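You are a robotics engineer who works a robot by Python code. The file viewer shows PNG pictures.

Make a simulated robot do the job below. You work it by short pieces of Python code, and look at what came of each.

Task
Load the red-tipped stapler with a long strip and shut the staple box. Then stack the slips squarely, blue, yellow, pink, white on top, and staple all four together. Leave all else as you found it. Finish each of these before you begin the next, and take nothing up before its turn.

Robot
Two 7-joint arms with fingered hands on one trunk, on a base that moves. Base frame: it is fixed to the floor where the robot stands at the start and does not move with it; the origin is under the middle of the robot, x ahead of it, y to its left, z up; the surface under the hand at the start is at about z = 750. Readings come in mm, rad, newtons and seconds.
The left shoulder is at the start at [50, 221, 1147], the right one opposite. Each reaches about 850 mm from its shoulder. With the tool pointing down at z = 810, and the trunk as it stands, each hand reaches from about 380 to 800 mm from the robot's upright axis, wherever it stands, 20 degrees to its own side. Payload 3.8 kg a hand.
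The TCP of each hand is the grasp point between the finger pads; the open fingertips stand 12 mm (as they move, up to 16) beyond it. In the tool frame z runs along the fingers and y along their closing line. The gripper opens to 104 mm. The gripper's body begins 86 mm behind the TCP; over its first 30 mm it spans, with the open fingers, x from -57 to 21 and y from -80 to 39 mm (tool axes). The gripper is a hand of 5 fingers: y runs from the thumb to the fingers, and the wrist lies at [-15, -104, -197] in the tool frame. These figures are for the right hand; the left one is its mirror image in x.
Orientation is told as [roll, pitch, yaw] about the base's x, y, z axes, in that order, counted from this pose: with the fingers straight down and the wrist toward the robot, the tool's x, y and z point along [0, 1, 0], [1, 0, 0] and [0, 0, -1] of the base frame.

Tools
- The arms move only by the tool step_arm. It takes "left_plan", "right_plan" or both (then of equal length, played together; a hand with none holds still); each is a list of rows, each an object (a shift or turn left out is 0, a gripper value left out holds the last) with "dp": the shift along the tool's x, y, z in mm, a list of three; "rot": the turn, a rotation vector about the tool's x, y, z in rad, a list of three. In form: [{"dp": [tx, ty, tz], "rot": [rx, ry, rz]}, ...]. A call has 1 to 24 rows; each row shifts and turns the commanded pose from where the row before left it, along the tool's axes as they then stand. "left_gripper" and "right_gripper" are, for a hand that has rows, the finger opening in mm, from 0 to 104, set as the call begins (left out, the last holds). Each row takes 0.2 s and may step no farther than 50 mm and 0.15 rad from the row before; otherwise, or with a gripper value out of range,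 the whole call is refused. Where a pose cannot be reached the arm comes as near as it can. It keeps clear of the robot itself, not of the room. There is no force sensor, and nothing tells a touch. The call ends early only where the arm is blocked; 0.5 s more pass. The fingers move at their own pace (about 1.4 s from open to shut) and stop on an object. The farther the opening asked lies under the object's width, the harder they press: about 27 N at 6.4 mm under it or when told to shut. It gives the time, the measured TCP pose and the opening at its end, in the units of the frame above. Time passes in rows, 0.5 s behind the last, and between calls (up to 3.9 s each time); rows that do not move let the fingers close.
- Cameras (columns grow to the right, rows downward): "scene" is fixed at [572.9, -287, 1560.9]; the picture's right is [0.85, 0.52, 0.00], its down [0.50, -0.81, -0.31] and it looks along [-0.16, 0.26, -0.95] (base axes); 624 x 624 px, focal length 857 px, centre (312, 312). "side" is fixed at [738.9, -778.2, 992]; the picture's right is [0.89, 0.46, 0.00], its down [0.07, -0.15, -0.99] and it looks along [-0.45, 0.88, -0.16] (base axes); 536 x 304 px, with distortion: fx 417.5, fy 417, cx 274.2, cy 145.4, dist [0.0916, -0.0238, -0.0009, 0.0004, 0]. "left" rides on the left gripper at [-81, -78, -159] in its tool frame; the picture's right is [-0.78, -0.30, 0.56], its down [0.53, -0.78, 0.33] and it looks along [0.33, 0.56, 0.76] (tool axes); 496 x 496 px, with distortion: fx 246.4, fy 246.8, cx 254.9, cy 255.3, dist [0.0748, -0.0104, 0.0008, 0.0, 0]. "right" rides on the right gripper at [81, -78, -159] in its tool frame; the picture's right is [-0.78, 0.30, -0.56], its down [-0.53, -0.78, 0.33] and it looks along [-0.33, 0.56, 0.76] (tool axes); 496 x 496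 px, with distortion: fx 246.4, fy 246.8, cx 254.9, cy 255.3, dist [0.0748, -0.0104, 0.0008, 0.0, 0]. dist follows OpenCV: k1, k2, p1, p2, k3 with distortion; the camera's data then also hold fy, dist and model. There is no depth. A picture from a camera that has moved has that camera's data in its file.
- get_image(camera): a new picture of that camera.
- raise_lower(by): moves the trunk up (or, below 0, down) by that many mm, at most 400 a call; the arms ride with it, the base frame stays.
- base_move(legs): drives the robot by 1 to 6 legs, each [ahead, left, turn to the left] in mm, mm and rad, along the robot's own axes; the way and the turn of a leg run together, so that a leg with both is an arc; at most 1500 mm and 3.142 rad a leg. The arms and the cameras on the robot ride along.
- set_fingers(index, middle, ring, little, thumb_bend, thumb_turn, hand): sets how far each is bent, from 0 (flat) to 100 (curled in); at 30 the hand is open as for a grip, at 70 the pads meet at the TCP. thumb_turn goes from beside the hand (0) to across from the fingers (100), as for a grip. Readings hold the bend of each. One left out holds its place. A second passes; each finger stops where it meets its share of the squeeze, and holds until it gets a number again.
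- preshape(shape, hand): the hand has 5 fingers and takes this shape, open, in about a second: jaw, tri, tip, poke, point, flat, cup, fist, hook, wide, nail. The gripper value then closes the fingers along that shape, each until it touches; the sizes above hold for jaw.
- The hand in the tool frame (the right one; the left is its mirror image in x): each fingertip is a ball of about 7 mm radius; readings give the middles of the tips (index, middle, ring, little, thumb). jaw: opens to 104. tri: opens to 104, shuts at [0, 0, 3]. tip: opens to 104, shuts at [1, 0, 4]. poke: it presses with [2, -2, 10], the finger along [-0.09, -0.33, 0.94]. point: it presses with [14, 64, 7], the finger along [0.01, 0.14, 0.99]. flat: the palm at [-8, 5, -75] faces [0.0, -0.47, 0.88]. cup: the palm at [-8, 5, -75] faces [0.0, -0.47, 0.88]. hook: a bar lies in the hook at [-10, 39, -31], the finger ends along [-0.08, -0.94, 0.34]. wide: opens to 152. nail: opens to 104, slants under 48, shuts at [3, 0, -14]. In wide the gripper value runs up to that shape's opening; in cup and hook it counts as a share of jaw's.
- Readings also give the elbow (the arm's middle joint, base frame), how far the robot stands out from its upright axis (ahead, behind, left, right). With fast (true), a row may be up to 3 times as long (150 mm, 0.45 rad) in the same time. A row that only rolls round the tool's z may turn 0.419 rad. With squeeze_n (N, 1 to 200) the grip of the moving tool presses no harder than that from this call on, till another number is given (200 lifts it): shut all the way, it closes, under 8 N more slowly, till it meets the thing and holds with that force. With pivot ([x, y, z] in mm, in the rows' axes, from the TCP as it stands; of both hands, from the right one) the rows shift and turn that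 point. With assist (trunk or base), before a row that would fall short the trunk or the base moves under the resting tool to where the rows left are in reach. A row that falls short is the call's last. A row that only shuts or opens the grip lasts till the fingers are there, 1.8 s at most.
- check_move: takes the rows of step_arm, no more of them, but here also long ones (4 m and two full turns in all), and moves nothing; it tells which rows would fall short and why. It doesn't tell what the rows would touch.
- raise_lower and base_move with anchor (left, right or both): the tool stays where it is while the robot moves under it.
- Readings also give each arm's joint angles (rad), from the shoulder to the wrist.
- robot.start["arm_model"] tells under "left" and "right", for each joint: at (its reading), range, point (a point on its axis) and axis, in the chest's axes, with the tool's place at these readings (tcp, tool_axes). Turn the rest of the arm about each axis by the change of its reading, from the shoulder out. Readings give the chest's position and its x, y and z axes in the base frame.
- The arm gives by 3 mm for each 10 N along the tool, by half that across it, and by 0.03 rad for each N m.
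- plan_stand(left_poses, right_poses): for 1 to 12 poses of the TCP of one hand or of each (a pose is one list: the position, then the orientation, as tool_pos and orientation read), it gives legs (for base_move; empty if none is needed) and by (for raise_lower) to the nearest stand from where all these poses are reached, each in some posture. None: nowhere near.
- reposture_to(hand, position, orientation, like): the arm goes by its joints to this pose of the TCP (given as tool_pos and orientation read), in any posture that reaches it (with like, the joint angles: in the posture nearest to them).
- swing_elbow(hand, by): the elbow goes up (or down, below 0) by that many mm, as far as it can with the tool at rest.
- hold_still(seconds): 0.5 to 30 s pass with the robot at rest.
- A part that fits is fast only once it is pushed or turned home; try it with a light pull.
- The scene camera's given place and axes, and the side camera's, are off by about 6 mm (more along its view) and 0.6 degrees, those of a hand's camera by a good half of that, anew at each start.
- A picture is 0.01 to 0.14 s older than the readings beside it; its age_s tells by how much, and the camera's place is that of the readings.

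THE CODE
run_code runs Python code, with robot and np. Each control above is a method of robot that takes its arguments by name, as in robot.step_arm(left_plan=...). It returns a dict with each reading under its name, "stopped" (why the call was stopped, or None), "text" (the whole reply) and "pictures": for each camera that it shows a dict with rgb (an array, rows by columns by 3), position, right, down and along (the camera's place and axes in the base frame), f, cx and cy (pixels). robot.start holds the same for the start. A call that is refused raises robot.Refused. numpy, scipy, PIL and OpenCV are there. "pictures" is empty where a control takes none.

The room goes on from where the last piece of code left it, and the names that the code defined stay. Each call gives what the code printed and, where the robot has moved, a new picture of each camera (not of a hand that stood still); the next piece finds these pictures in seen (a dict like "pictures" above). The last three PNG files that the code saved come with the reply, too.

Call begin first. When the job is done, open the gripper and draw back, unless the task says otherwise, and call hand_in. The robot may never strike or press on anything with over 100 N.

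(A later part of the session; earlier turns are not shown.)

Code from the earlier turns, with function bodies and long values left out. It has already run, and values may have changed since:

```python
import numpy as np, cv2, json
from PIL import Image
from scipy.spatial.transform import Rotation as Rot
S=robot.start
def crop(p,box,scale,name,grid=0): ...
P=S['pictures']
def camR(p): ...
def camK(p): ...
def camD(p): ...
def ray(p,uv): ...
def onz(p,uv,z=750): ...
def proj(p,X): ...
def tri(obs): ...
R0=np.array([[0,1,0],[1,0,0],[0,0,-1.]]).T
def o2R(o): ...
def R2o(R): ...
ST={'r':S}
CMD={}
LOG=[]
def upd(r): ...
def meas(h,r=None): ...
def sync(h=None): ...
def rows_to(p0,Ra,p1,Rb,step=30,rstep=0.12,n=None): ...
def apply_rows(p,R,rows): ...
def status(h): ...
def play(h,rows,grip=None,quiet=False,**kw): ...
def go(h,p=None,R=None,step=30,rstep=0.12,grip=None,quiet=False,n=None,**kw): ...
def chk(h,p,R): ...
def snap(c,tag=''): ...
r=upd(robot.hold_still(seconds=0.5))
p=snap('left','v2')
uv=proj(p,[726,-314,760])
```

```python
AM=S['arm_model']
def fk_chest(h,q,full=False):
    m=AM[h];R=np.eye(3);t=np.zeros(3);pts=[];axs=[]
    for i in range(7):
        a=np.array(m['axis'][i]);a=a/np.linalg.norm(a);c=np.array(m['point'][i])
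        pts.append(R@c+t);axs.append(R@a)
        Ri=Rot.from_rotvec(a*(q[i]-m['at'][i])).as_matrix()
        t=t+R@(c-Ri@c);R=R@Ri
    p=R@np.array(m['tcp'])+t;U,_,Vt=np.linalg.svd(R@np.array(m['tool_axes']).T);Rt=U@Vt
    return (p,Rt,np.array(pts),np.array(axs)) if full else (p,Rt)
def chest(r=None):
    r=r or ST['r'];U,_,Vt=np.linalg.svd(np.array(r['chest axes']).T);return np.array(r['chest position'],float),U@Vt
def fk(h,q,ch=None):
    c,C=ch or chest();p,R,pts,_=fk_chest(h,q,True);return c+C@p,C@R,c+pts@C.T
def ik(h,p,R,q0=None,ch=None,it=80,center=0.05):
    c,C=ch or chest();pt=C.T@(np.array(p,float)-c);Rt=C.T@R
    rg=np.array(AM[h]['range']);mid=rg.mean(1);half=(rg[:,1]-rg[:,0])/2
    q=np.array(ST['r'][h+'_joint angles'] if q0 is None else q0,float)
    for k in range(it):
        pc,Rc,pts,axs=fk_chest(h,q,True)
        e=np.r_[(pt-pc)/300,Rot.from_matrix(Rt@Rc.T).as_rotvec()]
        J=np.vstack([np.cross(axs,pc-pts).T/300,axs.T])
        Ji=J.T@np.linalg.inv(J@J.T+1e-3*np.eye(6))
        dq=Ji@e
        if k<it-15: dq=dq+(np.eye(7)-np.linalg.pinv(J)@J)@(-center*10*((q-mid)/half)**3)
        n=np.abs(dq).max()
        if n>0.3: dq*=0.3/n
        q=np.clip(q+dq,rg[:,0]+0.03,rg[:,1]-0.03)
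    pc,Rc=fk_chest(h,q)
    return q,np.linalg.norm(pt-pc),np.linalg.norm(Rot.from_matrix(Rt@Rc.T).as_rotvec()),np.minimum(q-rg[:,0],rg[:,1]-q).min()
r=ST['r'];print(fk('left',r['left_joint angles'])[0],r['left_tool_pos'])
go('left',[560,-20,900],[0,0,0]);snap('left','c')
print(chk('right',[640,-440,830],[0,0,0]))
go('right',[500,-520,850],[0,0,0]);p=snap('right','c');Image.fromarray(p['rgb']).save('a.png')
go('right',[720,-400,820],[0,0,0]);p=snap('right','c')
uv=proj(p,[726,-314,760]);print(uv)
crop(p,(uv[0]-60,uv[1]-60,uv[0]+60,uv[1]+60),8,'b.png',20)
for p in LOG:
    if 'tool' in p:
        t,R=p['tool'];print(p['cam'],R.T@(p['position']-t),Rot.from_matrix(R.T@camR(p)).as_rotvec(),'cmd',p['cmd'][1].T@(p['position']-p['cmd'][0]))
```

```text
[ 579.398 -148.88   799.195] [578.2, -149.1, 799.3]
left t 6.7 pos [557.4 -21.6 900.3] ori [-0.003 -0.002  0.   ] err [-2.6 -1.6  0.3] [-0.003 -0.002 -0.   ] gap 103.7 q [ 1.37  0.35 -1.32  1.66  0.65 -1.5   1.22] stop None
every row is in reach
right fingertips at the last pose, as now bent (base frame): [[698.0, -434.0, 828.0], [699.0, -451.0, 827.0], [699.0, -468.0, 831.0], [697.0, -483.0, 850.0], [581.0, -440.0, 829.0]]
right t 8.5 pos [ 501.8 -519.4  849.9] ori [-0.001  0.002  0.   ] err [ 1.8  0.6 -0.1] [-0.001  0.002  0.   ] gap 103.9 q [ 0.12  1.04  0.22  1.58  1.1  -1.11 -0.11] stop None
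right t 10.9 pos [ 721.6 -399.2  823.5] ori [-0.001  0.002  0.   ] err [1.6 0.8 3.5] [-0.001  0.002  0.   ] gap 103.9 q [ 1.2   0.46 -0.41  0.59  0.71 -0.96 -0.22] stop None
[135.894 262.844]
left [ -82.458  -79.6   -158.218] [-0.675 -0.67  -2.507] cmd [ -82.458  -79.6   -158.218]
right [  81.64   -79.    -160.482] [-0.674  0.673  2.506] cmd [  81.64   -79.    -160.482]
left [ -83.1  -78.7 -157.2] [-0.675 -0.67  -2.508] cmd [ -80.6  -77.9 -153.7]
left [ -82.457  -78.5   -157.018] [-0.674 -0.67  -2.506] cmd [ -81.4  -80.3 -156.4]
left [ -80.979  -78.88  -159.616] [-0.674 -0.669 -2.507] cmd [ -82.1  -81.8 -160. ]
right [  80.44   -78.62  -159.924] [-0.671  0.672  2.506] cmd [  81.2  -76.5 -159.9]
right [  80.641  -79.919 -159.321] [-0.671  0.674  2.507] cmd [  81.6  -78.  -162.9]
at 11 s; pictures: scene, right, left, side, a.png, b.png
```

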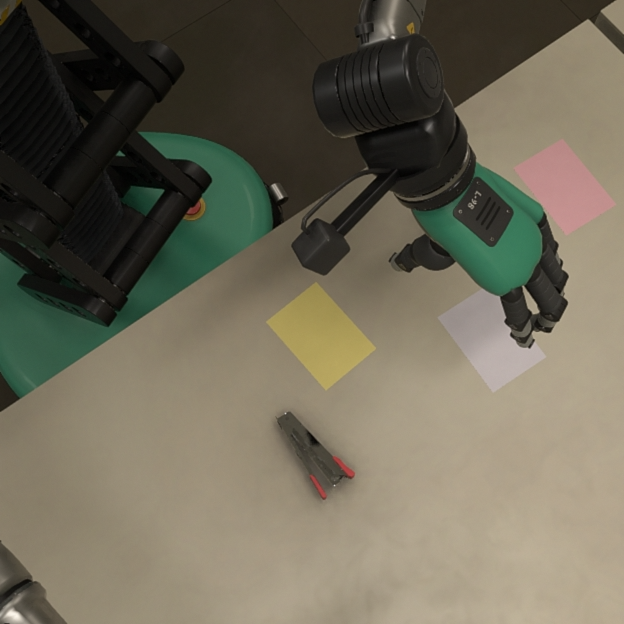

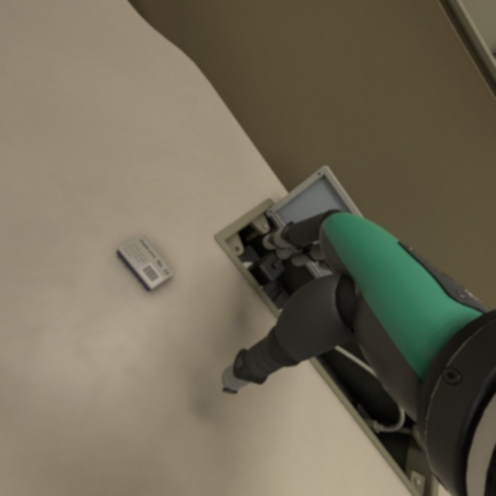

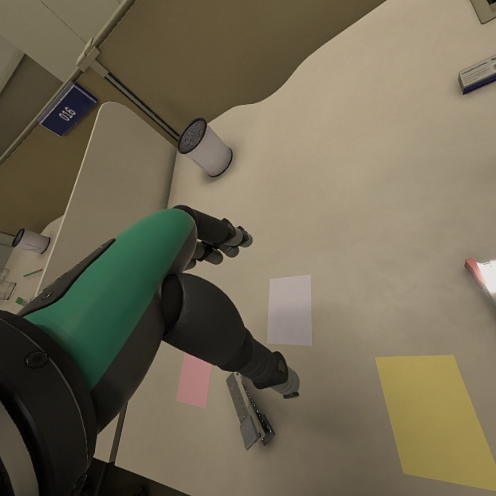

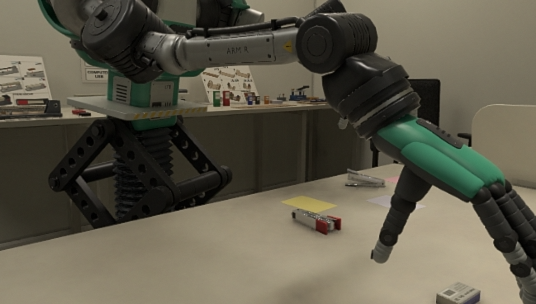

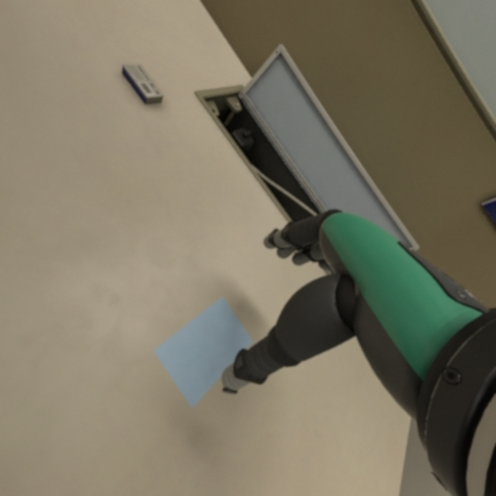

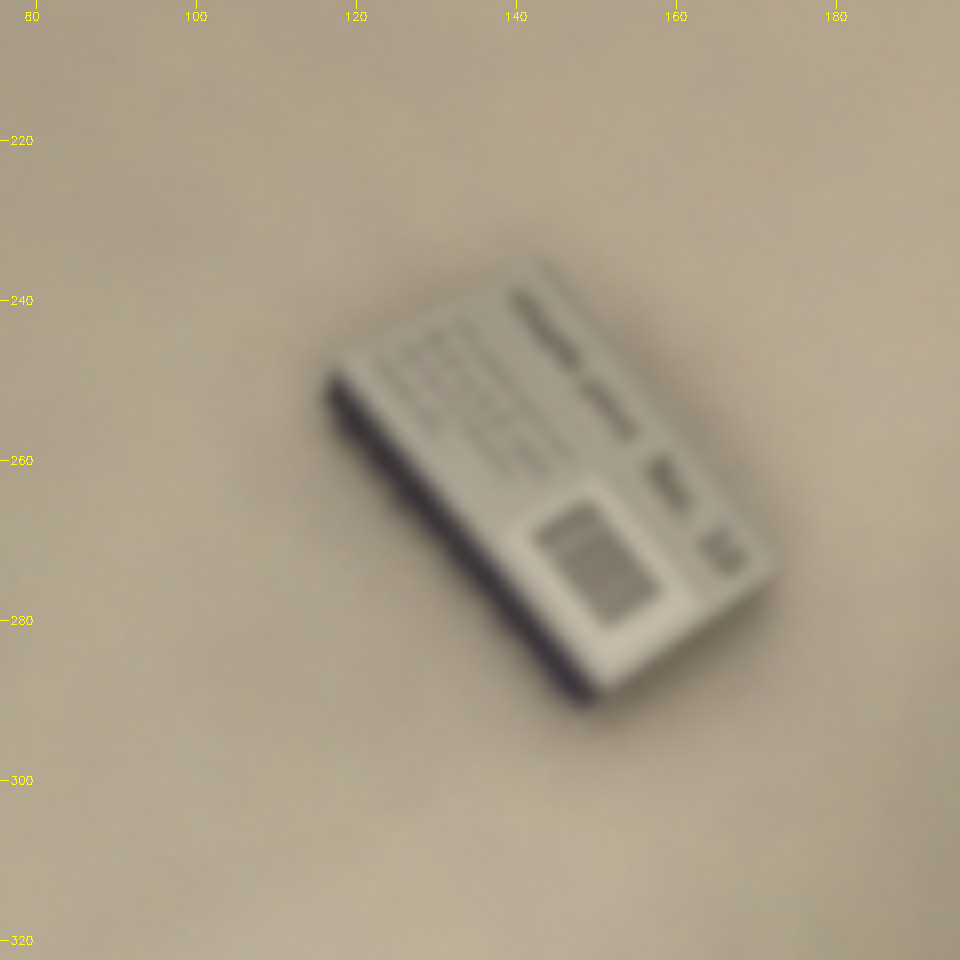

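```python
go('right',[640,-420,880],[0,0,0],quiet=True)
go('right',[480,-600,880],[0,0,0.0],quiet=True);snap('right','c')
go('right',[520,-620,830],[0,0,0.3],quiet=True);snap('right','c')
go('right',[430,-600,850],[0,0.3,-0.3],quiet=True);snap('right','c')
for pos,o in [([500,-20,850],[0,0,0]),([520,30,840],[0,0,-0.5]),([620,120,850],[0,0,0.0]),([560,60,900],[0,0.3,-0.9]),([600,130,900],[0.3,0,-0.3]),([600,320,860],[0,0,0]),([560,200,950],[0,0,-0.6])]:
    t=chk('left',pos,o)
    if not t.startswith('every'): print(pos,t);continue
    go('left',pos,o);snap('left','c')
go('left',[520,300,950],[0,0,0],quiet=True)
snap('scene','c');snap('side','c')
for pos,o in [([480,-300,900],[0,0,0]),([480,-180,860],[0,0,0]),([480,-170,860],[0,0,0.6]),([560,-120,880],[0,0.2,0.3]),([600,-80,850],[0,0,0]),([520,-200,950],[-0.2,0,0.8])]:
    t=chk('right',pos,o)
    if not t.startswith('every'): print(pos,t);continue
    go('right',pos,o);snap('right','c')
go('right',[450,-420,930],[0,0,0],quiet=True)
ims=[p['rgb'] for p in LOG if p['cam'] in('left','right')]
def mosaic(ims,n,name,s=1):
    h=max(i.shape[0] for i in ims);w=max(i.shape[1] for i in ims)
    M=np.zeros((h*((len(ims)+n-1)//n),w*n,3),np.uint8)
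    for k,i in enumerate(ims): M[k//n*h:k//n*h+i.shape[0],k%n*w:k%n*w+i.shape[1]]=i
    if s!=1: M=cv2.resize(M,None,fx=s,fy=s,interpolation=cv2.INTER_AREA)
    Image.fromarray(M).save(name)
mosaic(ims[7:],4,'a.png',0.7)
```

```text
left t 18.1 pos [500.6 -18.8 851.5] ori [-0.001 -0.002  0.002] err [0.6 1.2 1.5] [-0.001 -0.002  0.002] gap 103.7 q [ 1.26  0.41 -1.4   1.84  0.54 -1.52  1.36] stop None
left t 19.6 pos [521.2  30.3 841.7] ori [-0.002  0.006 -0.5  ] err [1.2 0.3 1.7] [0.001 0.006 0.   ] gap 103.7 q [ 1.29  0.68 -1.4   1.85  0.8  -1.07  0.76] stop None
left t 21.1 pos [622.2 118.  849.3] ori [-0.001  0.002 -0.001] err [ 2.2 -2.  -0.7] [-0.001  0.002 -0.001] gap 103.7 q [ 1.32  0.63 -1.33  1.55  0.74 -1.18  0.99] stop None
left t 23.1 pos [560.4  59.  900.3] ori [ 0.004  0.299 -0.897] err [ 0.4 -1.   0.3] [ 0.002 -0.004  0.002] gap 103.7 q [ 1.47  0.49 -1.3   1.42  1.34 -1.34 -0.02] stop None
left t 24.8 pos [600.  130.5 900.3] ori [ 0.301 -0.003 -0.3  ] err [0.  0.5 0.3] [ 0.    -0.003  0.   ] gap 103.7 q [ 1.46  0.68 -1.4   1.72  0.73 -1.29  0.7 ] stop None
left t 26.7 pos [599.9 323.6 860.7] ori [0.001 0.004 0.001] err [-0.1  3.6  0.7] [0.001 0.004 0.001] gap 103.7 q [ 1.31  1.11 -1.31  1.63  1.02 -0.93  0.64] stop None
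left t 28.4 pos [558.9 199.  948.7] ori [ 0.005  0.002 -0.599] err [-1.1 -1.  -1.3] [ 0.005 -0.001  0.001] gap 103.7 q [ 1.45  1.05 -1.25  1.8   1.38 -1.05  0.14] stop None
right t 32.8 pos [ 479.3 -302.3  902.6] ori [ 0.001  0.    -0.002] err [-0.7 -2.3  2.6] [ 0.001 -0.    -0.002] gap 103.9 q [ 0.29  1.08 -0.12  2.18  0.82 -1.35  0.6 ] stop None
right t 34.3 pos [ 476.8 -178.1  864.9] ori [ 0.003  0.    -0.002] err [-3.2  1.9  4.9] [ 0.003 -0.    -0.002] gap 103.9 q [ 0.51  0.77 -0.52  2.21  0.46 -1.52  0.78] stop None
right t 35.7 pos [ 479.  -169.8  862.7] ori [-0.003 -0.004  0.601] err [-1.   0.2  2.7] [-0.    -0.005  0.001] gap 103.9 q [ 0.54  0.88 -0.49  2.1   0.92 -1.24  0.14] stop None
right t 37.1 pos [ 560.  -121.7  880.2] ori [0.001 0.201 0.305] err [-0.  -1.7  0.2] [0.001 0.001 0.005] gap 103.9 q [ 0.95  0.49 -0.7   1.67  0.72 -1.58  0.39] stop None
right t 38.4 pos [599.5 -81.2 850.5] ori [-0.002  0.001  0.001] err [-0.5 -1.2  0.5] [-0.002  0.001  0.001] gap 103.9 q [ 0.9   0.37 -0.78  1.62  0.34 -1.44  0.74] stop None
right t 40.3 pos [ 518.1 -199.3  952.6] ori [-0.199  0.     0.797] err [-1.9  0.7  2.6] [ 0.001  0.001 -0.003] gap 103.9 q [ 0.83  0.92 -0.53  2.03  1.09 -1.35 -0.12] stop None
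at 43 s; pictures: scene, right, left, side, a.png
```

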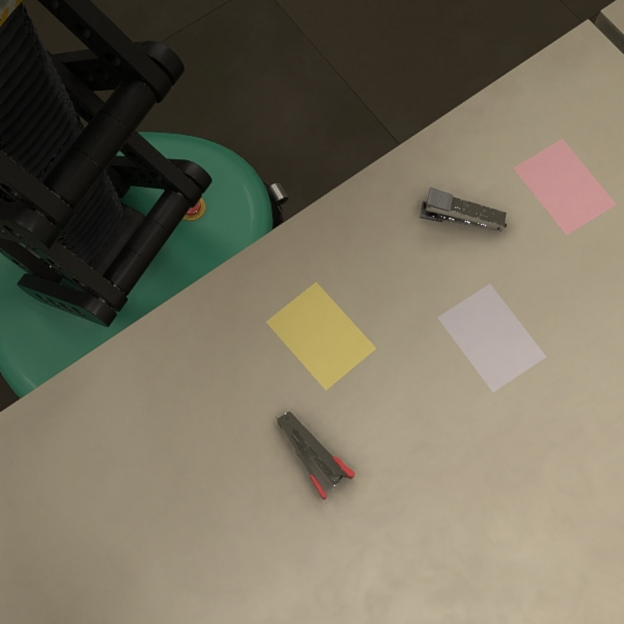

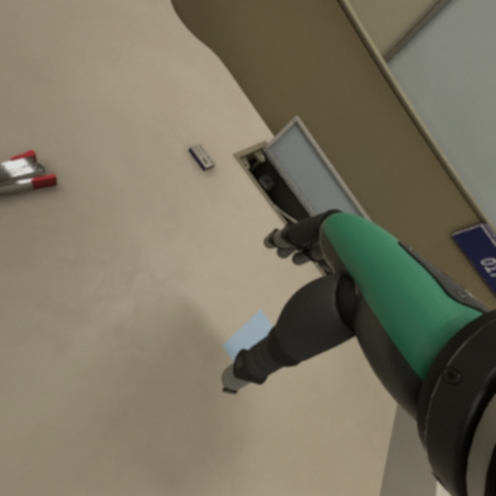

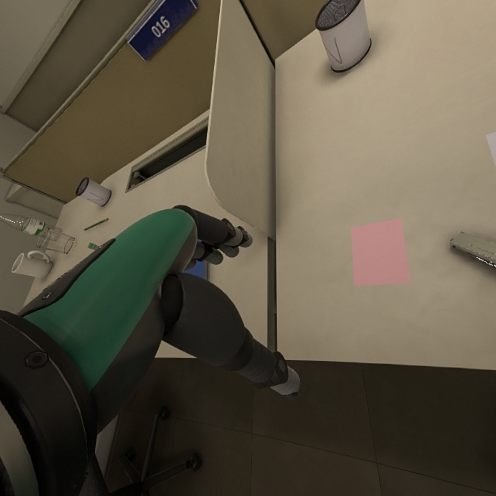

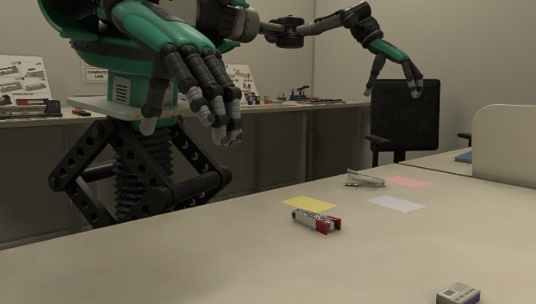

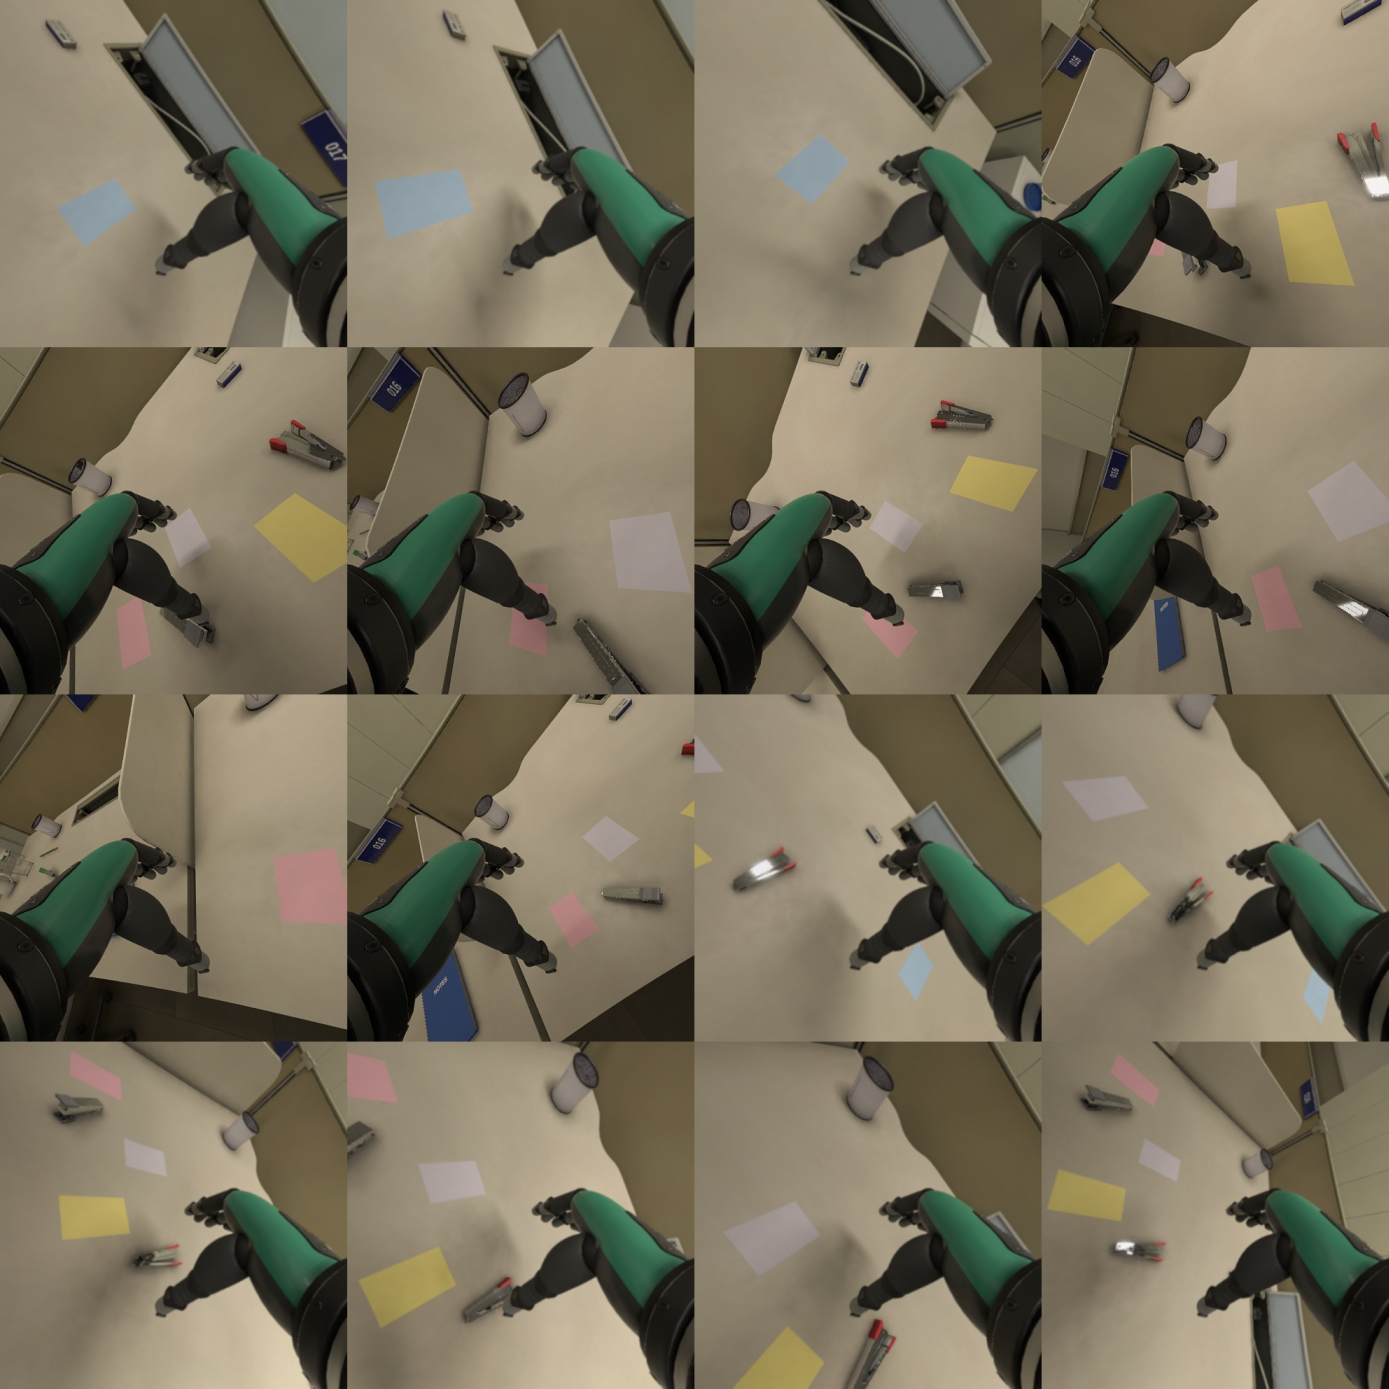

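```python
from scipy.optimize import least_squares
from scipy.ndimage import map_coordinates
def rect(c,L=90,W=64,z=750):
    x,y,a=c;u=np.array([np.cos(a),np.sin(a),0]);v=np.array([-np.sin(a),np.cos(a),0]);o=np.array([x,y,z])
    return np.array([o-u*L/2-v*W/2,o+u*L/2-v*W/2,o+u*L/2+v*W/2,o-u*L/2+v*W/2])
def chroma(p):
    if 'chr' not in p:
        f=(p['rgb'].astype(float)+2);s=f.sum(2,keepdims=True);p['chr']=np.dstack([f/s*300,s/3])
    return p['chr']
COL={'yellow':np.array([.5,.5,-1.]),'white':np.array([-.5,-.5,1.]),'blue':np.array([-1,0,1.]),'pink':np.array([1,-1,0.])}
MINC={'yellow':8,'white':6,'blue':12,'pink':10}
def edges(p,C,col,rng=8,ns=12,minc=None):
    ch=chroma(p);F=ch[...,:3]@COL[col];H,W=F.shape;out=[]
    cen=C.mean(0)
    if ((C-p['position'])@camR(p))[:,2].min()<60: return out
    cuv=proj(p,cen)
    for k in range(4):
        A,B=C[k],C[(k+1)%4]
        for t in np.linspace(0.12,0.88,ns):
            X=A+(B-A)*t
            c=(X-p['position'])@camR(p)
            if np.hypot(c[0],c[1])/c[2]>1.5: continue
            u,u2=proj(p,[X,X+(B-A)*0.01]);d=(u2-u)/np.linalg.norm(u2-u);n=np.array([-d[1],d[0]])
            if n@(u-cuv)<0:n=-n
            s=np.arange(-rng-4,rng+4.01,0.25);Q=u+s[:,None]*n
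            if Q.min()<2 or Q[:,0].max()>W-3 or Q[:,1].max()>H-3: continue
            f=np.mean([map_coordinates(F,[(Q+d*o)[:,1],(Q+d*o)[:,0]],order=1) for o in(-1,0,1)],0)
            b=map_coordinates(ch[...,3],[Q[:,1],Q[:,0]],order=1)
            g=f[:-16]-f[16:];i=int(np.argmax(g))+8
            lo,hi=max(i-16,0),min(i+17,len(f))
            if i-16<0 or i+17>len(f): continue
            fi,fo=f[lo:lo+5].mean(),f[hi-5:hi].mean()
            if fi-fo<(minc or MINC[col]) or b[lo:hi].min()<0.62*b[lo:hi].max() or b[lo:hi].min()<70: continue
            e=s[lo]+np.trapz((f[lo:hi]-fo)/(fi-fo),s[lo:hi])
            out.append((k,u+e*n))
    return out
if not hasattr(np,'trapz'): np.trapz=np.trapezoid
SL={'yellow':[454,-76.6,-0.32],'white':[598.5,9.6,-0.43],'pink':[578,208,-0.53],'blue':[487,-533,-0.55]}
names=list(SL)
def corr(p,x,mode='cam'):
    q=dict(p);R=camR(p);pos=np.array(p['position'],float)
    R2=R@Rot.from_rotvec(x[3:]).as_matrix()
    q['position']=pos+R@x[:3];q['right'],q['down'],q['along']=R2.T
    return q
cams=['left','right','scene','side']
def unpack(x): return {c:x[6*i:6*i+6] for i,c in enumerate(cams)},{n:x[24+3*i:27+3*i] for i,n in enumerate(names)},x[36],x[37],x[38]
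x=np.r_[np.zeros(24),np.ravel([SL[n] for n in names]),90,64,752]
for p in LOG: chroma(p)
def rays(p,UV):
    n=cv2.undistortPointsIter(np.array(UV,float).reshape(-1,1,2),camK(p),camD(p),None,None,(3,50,1e-9))[:,0]
    return np.c_[n,np.ones(len(n))]
def collect(x,rng):
    cx,sl,L,W,z=unpack(x);obs=[]
    for p in LOG:
        q=corr(p,cx[p['cam']])
        for n in names:
            e=edges(q,rect(sl[n],L,W,z),n,rng if p['cam']!='side' else min(rng,4))
            if len(e)>=6: obs.append((p,n,np.array([k for k,_ in e]),rays(p,[u for _,u in e])))
    return obs
def resid(x,obs,per=None,split=False):
    cx,sl,L,W,z=unpack(x);rs=[]
    for p,n,ks,D in obs:
        q=corr(p,cx[p['cam']]);R=camR(q);pos=q['position']
        C=(rect(sl[n],L,W,z)-pos)@R
        N=np.cross(C,np.roll(C,-1,0));N/=np.linalg.norm(N[:,:2],axis=1,keepdims=True)
        rs.append((N[ks]*D).sum(1)*p['f'])
    if split: return rs
    return np.r_[np.concatenate(rs),np.ravel([np.r_[cx[c][:3]/6,cx[c][3:]/0.01] for c in cams])]
for rng in (9,6,3):
    obs=collect(x,rng)
    sol=least_squares(resid,x,args=(obs,),loss='soft_l1',f_scale=0.7,x_scale='jac');x=sol.x
    r_=resid(x,obs);print(len(obs),len(r_),np.median(np.abs(r_)),r_.std())
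print(unpack(x))
rs=resid(x,obs,split=True)
for o,r_ in zip(obs,rs): print(o[0]['id'],o[0]['cam'],o[1],len(r_),[round(float(np.median(r_[o[2]==k])),1) for k in range(4) if (o[2]==k).any()])
```

```text
56 2032 0.24623681594478797 0.6850256116478611
58 2340 0.25457523998487325 0.5434629084693857
58 2359 0.25641998398957516 0.544108443070884
({'left': array([ 1.123,  3.545,  2.55 ,  0.004, -0.001,  0.   ]), 'right': array([-3.855,  0.549, -4.819, -0.002, -0.007,  0.004]), 'scene': array([ 5.573, -2.943,  6.49 ,  0.003, -0.002,  0.01 ]), 'side': array([-2.077,  6.485, -1.312, -0.002,  0.008, -0.01 ])}, {'yellow': array([452.928, -69.367,  -0.325]), 'white': array([597.655,  15.388,  -0.446]), 'pink': array([587.085, 200.511,  -0.463]), 'blue': array([ 477.359, -534.673,   -0.479])}, np.float64(91.5483155956553), np.float64(65.47554090438662), np.float64(746.6872327774191))
0 scene yellow 48 [-0.0, -0.1, -0.1, -0.1]
0 scene white 48 [0.0, 0.0, -0.0, 0.0]
1 side yellow 43 [0.1, 0.2, 0.2, -0.1]
1 side white 45 [0.1, -0.3, 0.1, 0.2]
1 side pink 40 [0.2, 0.2, 0.0, 0.2]
2 left yellow 40 [-0.1, -0.0, -0.1, -0.2]
2 left white 48 [0.0, 0.1, -0.0, -0.0]
2 left pink 17 [0.2, 0.0, -0.0]
3 right blue 30 [0.2, 0.0, -0.1]
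4 left yellow 28 [-0.6, -1.0, 0.2]
4 left pink 9 [0.5, 0.4]
5 left yellow 19 [0.2, -0.6, -0.7]
5 left white 19 [0.7, -0.0]
6 left yellow 42 [-0.9, -0.4, 0.4, 0.0]
6 left white 48 [-0.3, -0.2, 0.2, 0.2]
6 left pink 28 [-0.1, 0.1, 0.2]
7 right blue 43 [0.5, 0.1, -0.2, 0.2]
9 right blue 48 [1.0, 0.2, -0.9, -0.2]
10 right blue 48 [-0.0, 0.7, 0.5, -0.3]
11 right blue 48 [-0.6, -1.1, 0.4, 1.2]
12 left yellow 48 [-0.3, -0.6, -0.3, 0.1]
12 left white 41 [0.3, -0.6, -0.3, 0.4]
12 left pink 11 [0.5, 0.3]
13 left yellow 38 [0.9, 1.1, -1.1, -1.8]
13 left white 42 [0.4, 0.7, -0.4, -0.8]
13 left pink 46 [0.5, 0.5, -0.6, -0.9]
14 left white 47 [0.3, 0.6, -0.2, -0.6]
14 left pink 32 [-0.3, 0.3, 0.5, -0.1]
15 left yellow 48 [-0.5, 0.1, 0.4, -0.1]
15 left white 48 [-0.5, 0.2, 0.4, -0.1]
15 left pink 30 [-0.6, 0.0, 0.4, -0.1]
16 left white 42 [0.0, -1.0, -0.3, 1.2]
16 left pink 48 [0.2, -0.7, -0.3, 0.7]
17 left pink 38 [-0.4, 0.1, 0.2, -0.0]
18 left white 48 [0.5, 0.5, -0.3, -0.3]
18 left pink 48 [0.0, 0.2, -0.1, -0.1]
19 scene yellow 48 [-0.0, -0.1, -0.1, -0.1]
19 scene white 48 [-0.0, 0.0, 0.0, 0.0]
19 scene pink 48 [-0.1, -0.0, 0.0, -0.0]
20 side yellow 42 [0.2, 0.2, 0.2, -0.1]
20 side white 46 [0.1, -0.2, 0.1, 0.2]
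20 side pink 40 [0.2, 0.2, 0.0, 0.2]
21 right white 15 [-1.4, 2.1]
21 right blue 47 [-0.4, -0.1, 0.3, -0.0]
22 right yellow 48 [0.4, 0.0, -0.3, 0.1]
22 right white 48 [0.1, -0.0, 0.3, 0.2]
22 right blue 34 [0.2, -0.2, 0.2]
23 right yellow 48 [0.1, -0.5, -0.1, 0.6]
23 right white 48 [0.3, -0.8, -0.0, 1.3]
23 right pink 48 [0.5, -1.6, -0.5, 2.1]
24 right yellow 48 [0.5, 0.7, -0.4, -0.6]
24 right white 48 [0.0, 0.7, 0.3, -0.7]
24 right pink 24 [-0.7, 0.6, 0.8]
25 right yellow 22 [0.1, -0.7, 0.2]
25 right white 48 [-0.7, -0.0, 1.1, 0.7]
26 right yellow 47 [-0.9, 0.4, 0.9, -0.7]
26 right white 48 [-0.1, -0.0, 0.3, -0.0]
26 right pink 48 [0.1, 0.0, -0.1, -0.3]
at 43 s; pictures: none, as the robot has not moved
```

```python
CX,SLP,SL_L,SL_W,ZT=unpack(x);XB=x.copy()
def cal(p): return corr(p,CX[p['cam']])
def tipsW(h,r=None):
    r=r or ST['r'];t,R=meas(h,r);return t+np.array(r[h+'_fingertips'])@R.T
def draw(p,box,scale,name=None,pts=(),balls=(),lines=(),grid=20,gain=1.0):
    c=crop(p,box,scale,None,0)
    if gain!=1: c=(255*(c/255.)**(1/gain)).clip(0,255).astype(np.uint8)
    c=np.ascontiguousarray(c)
    x0,y0=max(int(round(box[0])),0),max(int(round(box[1])),0)
    T=lambda u:(int(round((u[0]-x0+.5)*scale)),int(round((u[1]-y0+.5)*scale)))
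    for X in pts: cv2.drawMarker(c,T(proj(p,X)),(0,255,255),cv2.MARKER_CROSS,9,1)
    for X in balls:
        d=np.array(X)-p['position'];d/=np.linalg.norm(d);a=np.cross(d,[0.3,0.2,1]);a/=np.linalg.norm(a);b=np.cross(d,a)
        th=np.linspace(0,2*np.pi,40);U=proj(p,X+7*(np.outer(np.cos(th),a)+np.outer(np.sin(th),b)))
        cv2.polylines(c,[np.array([T(u) for u in U])],True,(255,0,255),1)
    for Ln in lines:
        U=proj(p,np.array(Ln));cv2.polylines(c,[np.array([T(u) for u in U])],False,(0,255,0),1)
    if grid:
        for xx in range((x0//grid+1)*grid,x0+int(c.shape[1]/scale),grid):
            X=int((xx-x0+.5)*scale); cv2.line(c,(X,0),(X,8),(255,255,0),1); cv2.putText(c,str(xx),(X-12,20),0,0.38,(255,255,0),1)
        for yy in range((y0//grid+1)*grid,y0+int(c.shape[0]/scale),grid):
            Y=int((yy-y0+.5)*scale); cv2.line(c,(0,Y),(8,Y),(255,255,0),1); cv2.putText(c,str(yy),(10,Y+4),0,0.38,(255,255,0),1)
    if name: Image.fromarray(c).save(name)
    return c
ims=[]
for i,bx in [(16,[(190,205,270,285),(240,340,320,420)]),(23,[(250,205,330,285),(200,335,280,415)])]:
    p=LOG[i];t,R=p['tool'];B=t+p['tips']@R.T
    for b in bx:
        ims.append(draw(cal(p),b,6,balls=B,pts=[proj.__call__ and b_ for b_ in B],gain=1.4))
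mosaic(ims,2,'a.png')
p=snap('side');B=np.r_[tipsW('right'),tipsW('left')]
draw(cal(p),(130,50,270,160),8,'b.png',balls=B,gain=1.6)
```

```text
at 43 s; pictures: a.png, b.png
```

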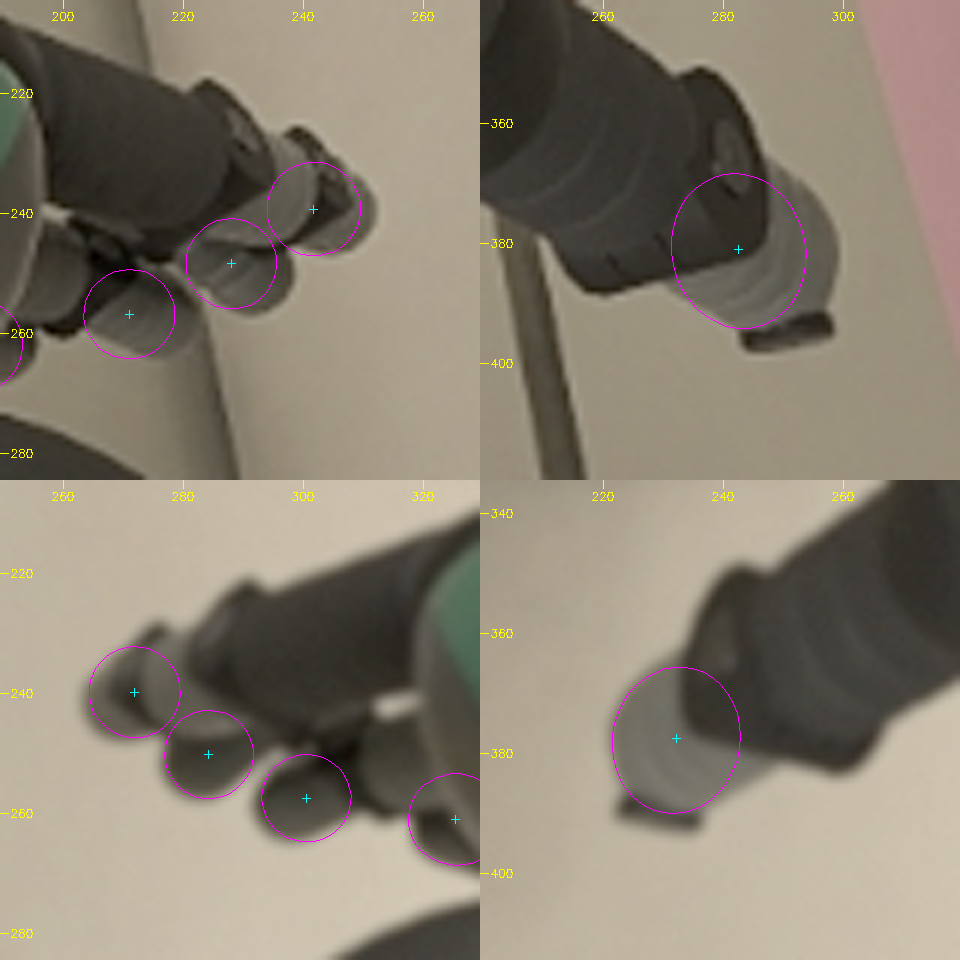

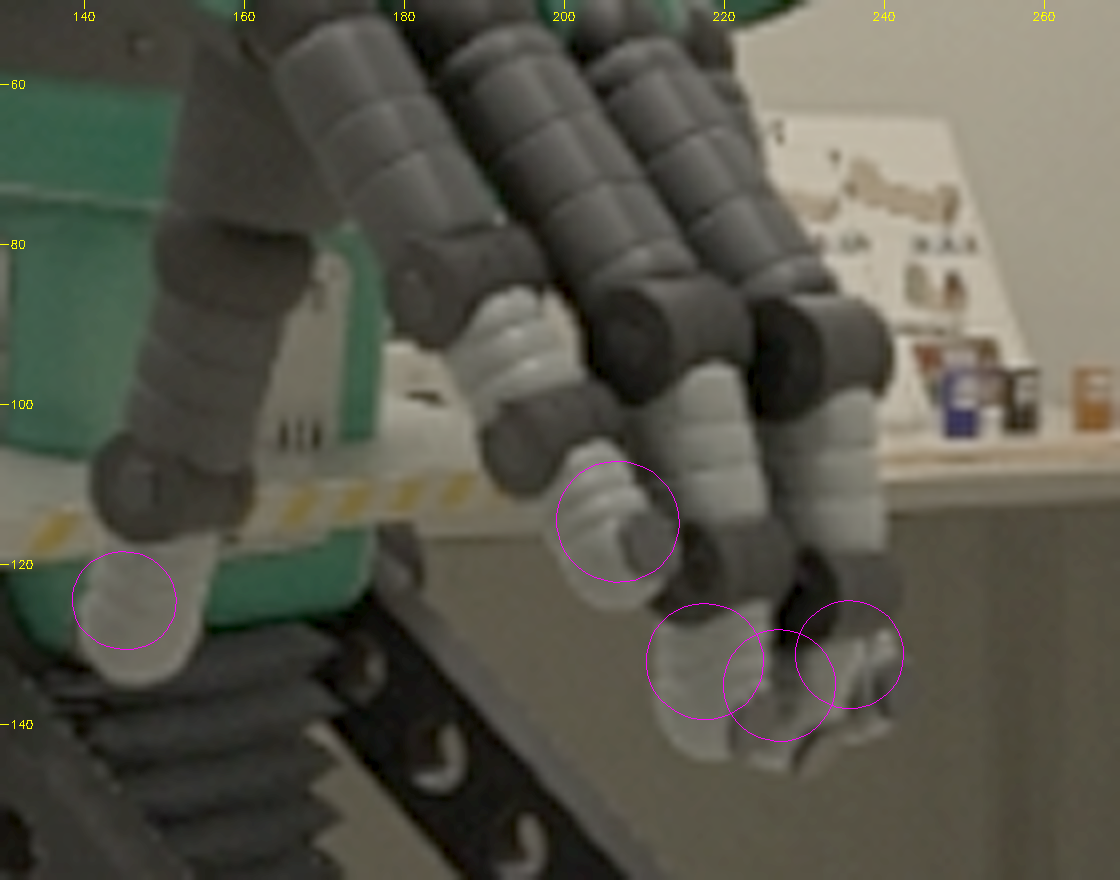

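```python
pside=LOG[-1];Bs=tipsW('right')
FT=[(pside,Bs[4],(146.3,128.6)),(pside,Bs[3],(206.5,119)),(pside,Bs[2],(218,137.7)),(pside,Bs[1],(226.5,138.8))]
for cam,uvs in [('left',{0:(244.2,239),1:(230.5,249.2),2:(214,257.2),4:(286.5,381.5)}),('right',{0:(270.8,240.5),1:(283.5,250.5),2:(299.5,258),4:(232,377)})]:
    ps=[p for p in LOG if p['cam']==cam]
    off=np.mean([p['tool'][1].T@(p['position']-p['tool'][0]) for p in ps],0);sd=np.std([p['tool'][1].T@(p['position']-p['tool'][0]) for p in ps],0)
    Rm=Rot.from_matrix([p['tool'][1].T@camR(p) for p in ps]).mean().as_matrix()
    print(cam,off,sd,np.std([Rot.from_matrix(Rm.T@p['tool'][1].T@camR(p)).as_rotvec() for p in ps],0))
    v=dict(ps[0]);v['position']=off;v['right'],v['down'],v['along']=Rm.T
    globals()['TCAM_'+cam]=v
    tp=np.mean([p['tips'] for p in ps],0)
    for k,uv in uvs.items(): FT.append((v,tp[k],uv))
hid=sorted({o[0]['id'] for o in obs if o[0]['cam'] in('left','right')})
def resid2(y):
    x=y[:39];per={i:y[39+6*k:45+6*k] for k,i in enumerate(hid)}
    cx,sl,L,W,z=unpack(x);rs=[];cache={}
    for p,n,ks,D in obs:
        if p['id'] not in cache:
            q=corr(p,cx[p['cam']]+per.get(p['id'],0));cache[p['id']]=(camR(q),q['position'])
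        R,pos=cache[p['id']]
        C=(rect(sl[n],L,W,z)-pos)@R
        N=np.cross(C,np.roll(C,-1,0));N/=np.linalg.norm(N[:,:2],axis=1,keepdims=True)
        rs.append((N[ks]*D).sum(1)*p['f']/1.0)
    ft=np.ravel([(proj(corr(p,cx[p['cam']]),X)-uv)/0.8 for p,X,uv in FT])
    pr=y[39:].reshape(-1,6)/np.r_[[0.7]*3,[0.0015]*3]
    return np.r_[np.concatenate(rs),ft,np.ravel([np.r_[cx[c][:3]/(5 if c in('scene','side') else 3),cx[c][3:]/0.007] for c in cams]),pr.ravel()]
y=np.r_[x,np.zeros(6*len(hid))]
sol=least_squares(resid2,y,loss='soft_l1',f_scale=1.5,x_scale='jac',max_nfev=12);y=sol.x
CX,SLP,SL_L,SL_W,ZT=unpack(y[:39]);print(unpack(y[:39]))
print([ (proj(cal(p),X)-uv).round(1).tolist() for p,X,uv in FT])
per=y[39:].reshape(-1,6);print(per.std(0))
for k,i in enumerate(hid):
    p=LOG[i];q=corr(p,CX[p['cam']]+per[k]);v=cal(globals()['TCAM_'+p['cam']])
    tt=q['position']-p['tool'][1]@v['position']
    print(i,p['cam'],'vs cam',q['position']-cal(p)['position'],'vs read',tt-p['tool'][0],'vs cmd',tt-p['cmd'][0])
```

```text
left [ -82.302  -78.722 -157.993] [0.821 0.499 0.94 ] [0.001 0.001 0.001]
right [  81.242  -78.586 -159.071] [0.823 0.722 0.813] [0.001 0.002 0.001]
({'left': array([ 0.083,  2.094,  1.244,  0.   , -0.   ,  0.001]), 'right': array([-5.023,  1.153, -6.293, -0.001, -0.002,  0.004]), 'scene': array([ 4.323, -2.817,  5.871,  0.004, -0.001,  0.009]), 'side': array([ 0.269,  1.312, -6.07 , -0.005,  0.003, -0.009])}, {'yellow': array([452.678, -69.334,  -0.324]), 'white': array([597.189,  15.439,  -0.447]), 'pink': array([586.512, 200.586,  -0.463]), 'blue': array([ 476.303, -534.202,   -0.48 ])}, np.float64(91.44791268183123), np.float64(65.38066216758982), np.float64(748.5268123133104))
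[[-0.1, -0.7], [0.3, 0.2], [-0.4, -1.4], [0.3, 0.2], [0.4, 0.9], [0.3, -0.3], [-0.1, 0.1], [-0.4, -0.3], [-0.0, 0.0], [-0.5, 0.3], [-0.4, -0.0], [-0.0, 0.0]]
[0.403 0.426 0.395 0.    0.001 0.001]
2 left vs cam [ 0.215  0.126 -0.142] vs read [-0.665 -0.03   0.083] vs cmd [-0.665 -0.03   0.083]
3 right vs cam [-0.249  0.032 -0.159] vs read [-0.663  0.432  1.248] vs cmd [-0.663  0.432  1.248]
4 left vs cam [ 0.302 -0.533  0.181] vs read [ 0.323 -1.331 -0.612] vs cmd [ 1.123  1.169 -4.112]
5 left vs cam [0.271 0.083 0.279] vs read [ 0.493 -0.071 -0.695] vs cmd [-1.307  0.829 -1.395]
6 left vs cam [ 0.107 -0.287  0.104] vs read [-0.058  1.042  1.725] vs cmd [-2.658 -0.558  2.025]
7 right vs cam [ 0.083 -0.086 -0.016] vs read [ 0.044 -0.897  0.848] vs cmd [ 1.844 -0.297  0.748]
9 right vs cam [0.063 0.818 0.031] vs read [ 1.105 -1.043  0.898] vs cmd [-0.995  0.557  1.398]
10 right vs cam [-0.216  0.381 -0.263] vs read [-0.487  0.12   0.278] vs cmd [-1.187  0.62   2.378]
11 right vs cam [ 0.14  -0.765  0.415] vs read [ 1.259 -0.063 -0.173] vs cmd [0.559 1.937 0.427]
12 left vs cam [ 0.07  -0.022  0.731] vs read [-0.356 -0.121 -0.487] vs cmd [0.244 1.079 1.013]
13 left vs cam [-0.641  0.918 -0.079] vs read [-0.882 -0.02  -1.208] vs cmd [0.318 0.28  0.492]
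14 left vs cam [-0.396  0.465 -0.827] vs read [-0.81   1.031  0.442] vs cmd [ 1.39  -0.969 -0.258]
15 left vs cam [-0.49  -0.213 -0.175] vs read [ 1.181  0.137 -0.333] vs cmd [ 1.581 -0.863 -0.033]
16 left vs cam [0.528 0.132 0.457] vs read [-0.232 -0.704 -0.296] vs cmd [-0.232 -0.204  0.004]
17 left vs cam [-0.386  0.019  0.043] vs read [0.026 0.058 0.617] vs cmd [-0.074  3.658  1.317]
18 left vs cam [ 0.013 -0.03  -0.333] vs read [ 0.518 -0.513  0.43 ] vs cmd [-0.582 -1.513 -0.87 ]
21 right vs cam [-0.819  0.125  0.227] vs read [ 0.209 -0.107  0.364] vs cmd [-0.491 -2.407  2.964]
22 right vs cam [0.546 0.078 0.13 ] vs read [-0.137 -0.245 -1.502] vs cmd [-3.337  1.655  3.398]
23 right vs cam [0.729 0.214 0.268] vs read [ 0.48   0.104 -0.525] vs cmd [-0.52   0.304  2.175]
24 right vs cam [-0.193  0.322 -0.253] vs read [-0.199  1.381 -0.504] vs cmd [-0.199 -0.319 -0.304]
25 right vs cam [ 0.567 -0.87  -0.448] vs read [-0.026  0.151 -1.142] vs cmd [-0.526 -1.049 -0.642]
26 right vs cam [-0.566 -0.656  0.769] vs read [-0.69  -0.185  0.217] vs cmd [-2.59   0.515  2.817]
at 43 s; pictures: none, as the robot has not moved
```

```python
def boxpts(c,L,W,H,z0=None):
    z0=ZT if z0 is None else z0
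    return np.r_[rect(c,L,W,z0),rect(c,L,W,z0+H)]
def boxlines(B): return [B[[0,1,2,3,0]],B[[4,5,6,7,4]]]+[B[[i,i+4]] for i in range(4)]
l5,r8,sd=cal(LOG[5]),cal(LOG[8]),cal(LOG[20])
for a,b,c in [((343.5,112.5),(117.5,247.5),None),((341.7,94.5),(141.5,234.5),(480,290.5)),((391,68),(173.5,273.5),None),((395.5,88),(150.5,289),(436,293))]:
    print(tri([(l5,a),(r8,b)]+([(sd,c)] if c else [])))
print(onz(l5,(346,121.5),ZT),onz(l5,(396,98),ZT))
SH={}
for sh in ['nail','tip','tri','jaw']:
    r=upd(robot.preshape(shape=sh,hand='right'));print(sh,r['right_finger_gap'],r['right_bend'])
    for g in [80,60,48,40,30,20,10,0]:
        r=play('right',[{'dp':[0,0,0]}]*2,grip=g,quiet=True)
        SH[sh,g]=np.array(r['right_fingertips'])
        print(' ',g,r['right_finger_gap'],r['right_bend'],r['right_fingertips'])
        if g in(60,30,10): snap('side',f'{sh}{g}');snap('right',f'{sh}{g}')
ims=[draw(p,(120,50,260,170),2.5,gain=1.6,grid=0) for p in LOG[-24:] if p['cam']=='side'];mosaic(ims,3,'a.png')
ims=[draw(p,(200,210,370,400),2,gain=1.4,grid=0) for p in LOG[-24:] if p['cam']=='right'];mosaic(ims,3,'b.png')
```

```text
(array([ 724.652, -289.9  ,  759.287]), [0.7, 0.7])
(array([ 746.007, -298.916,  760.833]), [1.3, 1.0, 0.7])
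(array([ 728.793, -339.918,  759.523]), [0.4, 0.4])
(array([ 705.643, -329.532,  760.574]), [1.7, 0.6, 1.2])
[ 723.477 -289.659  748.527] [ 705.263 -329.734  748.527]
nail 98.9 [31.0, 90.0, 93.0, 92.0, 33.0, 97.0]
  80 79.0 [39.0, 93.0, 95.0, 96.0, 39.0, 99.0] [[0.5, 46.2, 4.1], [-9.2, -3.2, -46.5], [-25.0, -6.9, -54.8], [-37.0, -7.5, -61.9], [-0.2, -47.9, 1.9]]
  60 60.5 [51.0, 93.0, 95.0, 96.0, 38.0, 100.0] [[0.0, 36.8, -4.9], [-9.2, -3.2, -46.5], [-25.0, -6.9, -54.8], [-37.0, -7.5, -61.9], [-1.4, -38.0, -5.2]]
  48 48.5 [60.0, 93.0, 95.0, 96.0, 39.0, 100.0] [[1.1, 31.0, -14.5], [-8.9, -3.2, -46.9], [-25.0, -6.9, -54.8], [-37.0, -7.5, -61.9], [0.8, -31.9, -13.8]]
  40 39.9 [65.0, 93.0, 95.0, 96.0, 44.0, 100.0] [[1.6, 27.0, -14.1], [-8.9, -3.2, -46.9], [-25.0, -6.9, -54.8], [-35.9, -8.6, -62.5], [1.0, -26.8, -14.8]]
  30 29.3 [70.0, 93.0, 95.0, 96.0, 50.0, 100.0] [[2.4, 22.3, -14.0], [-9.4, -3.7, -47.2], [-25.0, -6.9, -54.8], [-36.0, -7.3, -61.9], [2.8, -23.1, -14.6]]
  20 19.9 [72.0, 93.0, 95.0, 96.0, 50.0, 100.0] [[3.6, 17.1, -13.1], [-9.4, -3.7, -47.2], [-24.6, -7.5, -56.6], [-37.5, -7.9, -61.4], [2.5, -18.3, -15.5]]
  10 8.8 [74.0, 93.0, 95.0, 96.0, 50.0, 100.0] [[4.0, 11.1, -13.6], [-9.4, -3.7, -47.2], [-24.6, -7.5, -56.6], [-35.8, -8.0, -61.8], [2.6, -12.2, -14.8]]
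  0 0.1 [77.0, 95.0, 97.0, 99.0, 52.0, 100.0] [[4.6, 2.5, -14.5], [-8.7, -3.9, -50.4], [-24.7, -6.3, -59.0], [-36.0, -8.4, -65.7], [2.5, -6.2, -16.7]]
tip 95.0 [34.0, 94.0, 97.0, 97.0, 34.0, 98.0]
  80 79.4 [39.0, 93.0, 95.0, 96.0, 39.0, 99.0] [[0.2, 47.6, 4.2], [-9.7, -4.0, -47.5], [-23.6, -7.6, -54.9], [-35.5, -8.4, -61.8], [-0.8, -48.0, 3.3]]
  60 58.9 [47.0, 93.0, 95.0, 96.0, 47.0, 100.0] [[-0.3, 36.7, 4.8], [-9.7, -4.0, -47.5], [-25.5, -6.9, -54.4], [-35.5, -8.4, -61.8], [1.2, -37.5, 3.1]]
  48 46.2 [51.0, 93.0, 95.0, 96.0, 54.0, 100.0] [[0.0, 31.0, 3.5], [-9.7, -4.0, -47.5], [-25.5, -6.9, -54.4], [-36.6, -7.8, -62.0], [-0.4, -31.8, 3.5]]
  40 39.4 [54.0, 93.0, 95.0, 96.0, 55.0, 100.0] [[0.4, 27.3, 3.7], [-9.7, -4.0, -47.5], [-25.5, -6.9, -54.4], [-35.7, -8.6, -61.4], [0.2, -27.5, 3.0]]
  30 25.9 [58.0, 93.0, 95.0, 96.0, 59.0, 100.0] [[-0.4, 20.4, 3.3], [-9.7, -4.0, -47.5], [-25.4, -6.0, -55.4], [-35.7, -8.6, -61.4], [0.0, -21.9, 2.8]]
  20 17.2 [62.0, 93.0, 95.0, 96.0, 62.0, 100.0] [[0.4, 17.2, 4.0], [-9.7, -4.0, -47.5], [-25.4, -6.0, -55.4], [-36.9, -7.7, -62.2], [0.0, -16.9, 2.3]]
  10 8.1 [66.0, 93.0, 95.0, 96.0, 67.0, 100.0] [[1.2, 11.4, 3.5], [-9.7, -4.0, -47.5], [-25.4, -6.0, -55.4], [-36.9, -7.7, -62.2], [-0.1, -12.0, 3.7]]
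  0 0.1 [70.0, 96.0, 98.0, 99.0, 70.0, 100.0] [[3.3, 4.3, 3.7], [-8.7, -4.3, -51.6], [-25.2, -7.7, -60.1], [-36.2, -8.1, -65.6], [-2.7, -2.7, 2.3]]
tri 92.7 [35.0, 37.0, 96.0, 97.0, 34.0, 98.0]
  80 76.8 [39.0, 40.0, 95.0, 96.0, 41.0, 99.0] [[8.2, 48.2, 4.5], [-9.1, 46.1, 4.0], [-24.7, -6.8, -55.5], [-36.0, -7.7, -62.2], [-0.4, -46.1, 3.4]]
  60 58.2 [47.0, 47.0, 95.0, 96.0, 49.0, 100.0] [[8.7, 36.9, 4.4], [-8.9, 37.2, 3.9], [-24.7, -6.8, -55.5], [-37.2, -8.0, -61.6], [-0.6, -36.7, 2.6]]
  48 47.2 [52.0, 52.0, 95.0, 96.0, 51.0, 100.0] [[8.2, 31.0, 4.6], [-9.3, 31.2, 4.6], [-24.7, -6.8, -55.5], [-36.9, -8.2, -61.1], [-0.5, -31.2, 3.0]]
  40 38.9 [54.0, 55.0, 95.0, 96.0, 56.0, 100.0] [[8.6, 26.6, 3.8], [-10.3, 27.1, 3.2], [-24.8, -6.6, -56.1], [-35.7, -7.8, -61.6], [0.0, -28.7, 3.4]]
  30 30.6 [59.0, 59.0, 95.0, 96.0, 58.0, 100.0] [[8.7, 20.6, 3.7], [-8.8, 22.1, 4.4], [-24.8, -6.6, -56.1], [-37.4, -8.0, -61.5], [0.6, -22.7, 3.0]]
  20 19.9 [62.0, 62.0, 95.0, 96.0, 63.0, 100.0] [[8.9, 17.0, 4.1], [-9.4, 16.9, 4.3], [-25.0, -6.9, -56.0], [-36.4, -8.1, -62.2], [0.0, -17.8, 2.0]]
  10 9.4 [65.0, 66.0, 95.0, 96.0, 66.0, 100.0] [[8.4, 12.0, 3.5], [-9.9, 12.3, 3.6], [-25.0, -6.9, -56.0], [-37.7, -8.0, -61.3], [0.1, -11.9, 2.6]]
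  0 0.1 [71.0, 72.0, 97.0, 98.0, 73.0, 100.0] [[7.4, 2.0, 4.4], [-8.4, 0.4, 2.0], [-24.2, -7.2, -57.4], [-35.3, -7.4, -63.8], [0.4, -2.8, 1.0]]
jaw 96.6 [33.0, 32.0, 33.0, 42.0, 33.0, 98.0]
  80 78.5 [40.0, 39.0, 39.0, 39.0, 40.0, 99.0] [[6.0, 46.5, 3.9], [-11.5, 46.9, 4.3], [-27.8, 48.0, -0.1], [-43.5, 48.9, -15.0], [0.6, -47.1, 2.4]]
  60 58.9 [47.0, 47.0, 46.0, 47.0, 48.0, 100.0] [[6.0, 36.0, 4.1], [-11.4, 36.3, 4.0], [-27.0, 37.6, 0.5], [-42.7, 40.2, -11.7], [-0.1, -36.4, 2.8]]
  48 47.7 [52.0, 52.0, 52.0, 51.0, 51.0, 100.0] [[5.9, 31.0, 4.1], [-11.9, 30.5, 3.6], [-27.6, 31.6, -0.3], [-43.1, 34.1, -11.9], [-0.1, -30.9, 2.4]]
  40 36.9 [54.0, 55.0, 54.0, 54.0, 57.0, 100.0] [[6.4, 26.8, 4.2], [-10.5, 25.8, 4.2], [-27.2, 27.7, -0.5], [-42.8, 30.0, -11.7], [0.4, -26.8, 3.5]]
  30 30.0 [59.0, 59.0, 58.0, 58.0, 58.0, 100.0] [[5.7, 21.2, 3.1], [-11.7, 22.4, 4.4], [-27.3, 22.7, 0.0], [-43.2, 25.2, -12.3], [-0.3, -22.2, 2.8]]
  20 20.1 [63.0, 63.0, 62.0, 62.0, 62.0, 100.0] [[6.1, 16.8, 4.1], [-10.2, 17.2, 3.5], [-27.0, 17.6, 0.7], [-43.3, 19.9, -11.5], [0.1, -17.0, 3.1]]
  10 7.9 [67.0, 66.0, 66.0, 66.0, 67.0, 100.0] [[6.3, 12.6, 3.6], [-10.3, 12.1, 4.1], [-27.3, 12.7, 0.1], [-42.5, 15.0, -12.4], [-0.1, -11.9, 2.8]]
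  0 0.0 [69.0, 71.0, 71.0, 71.0, 70.0, 100.0] [[5.6, 7.5, 4.0], [-9.3, 2.7, 2.6], [-27.6, 4.2, 0.2], [-42.0, 5.3, -11.7], [0.5, 0.8, 0.6]]
at 86 s; pictures: scene, right, side, a.png, b.png
```

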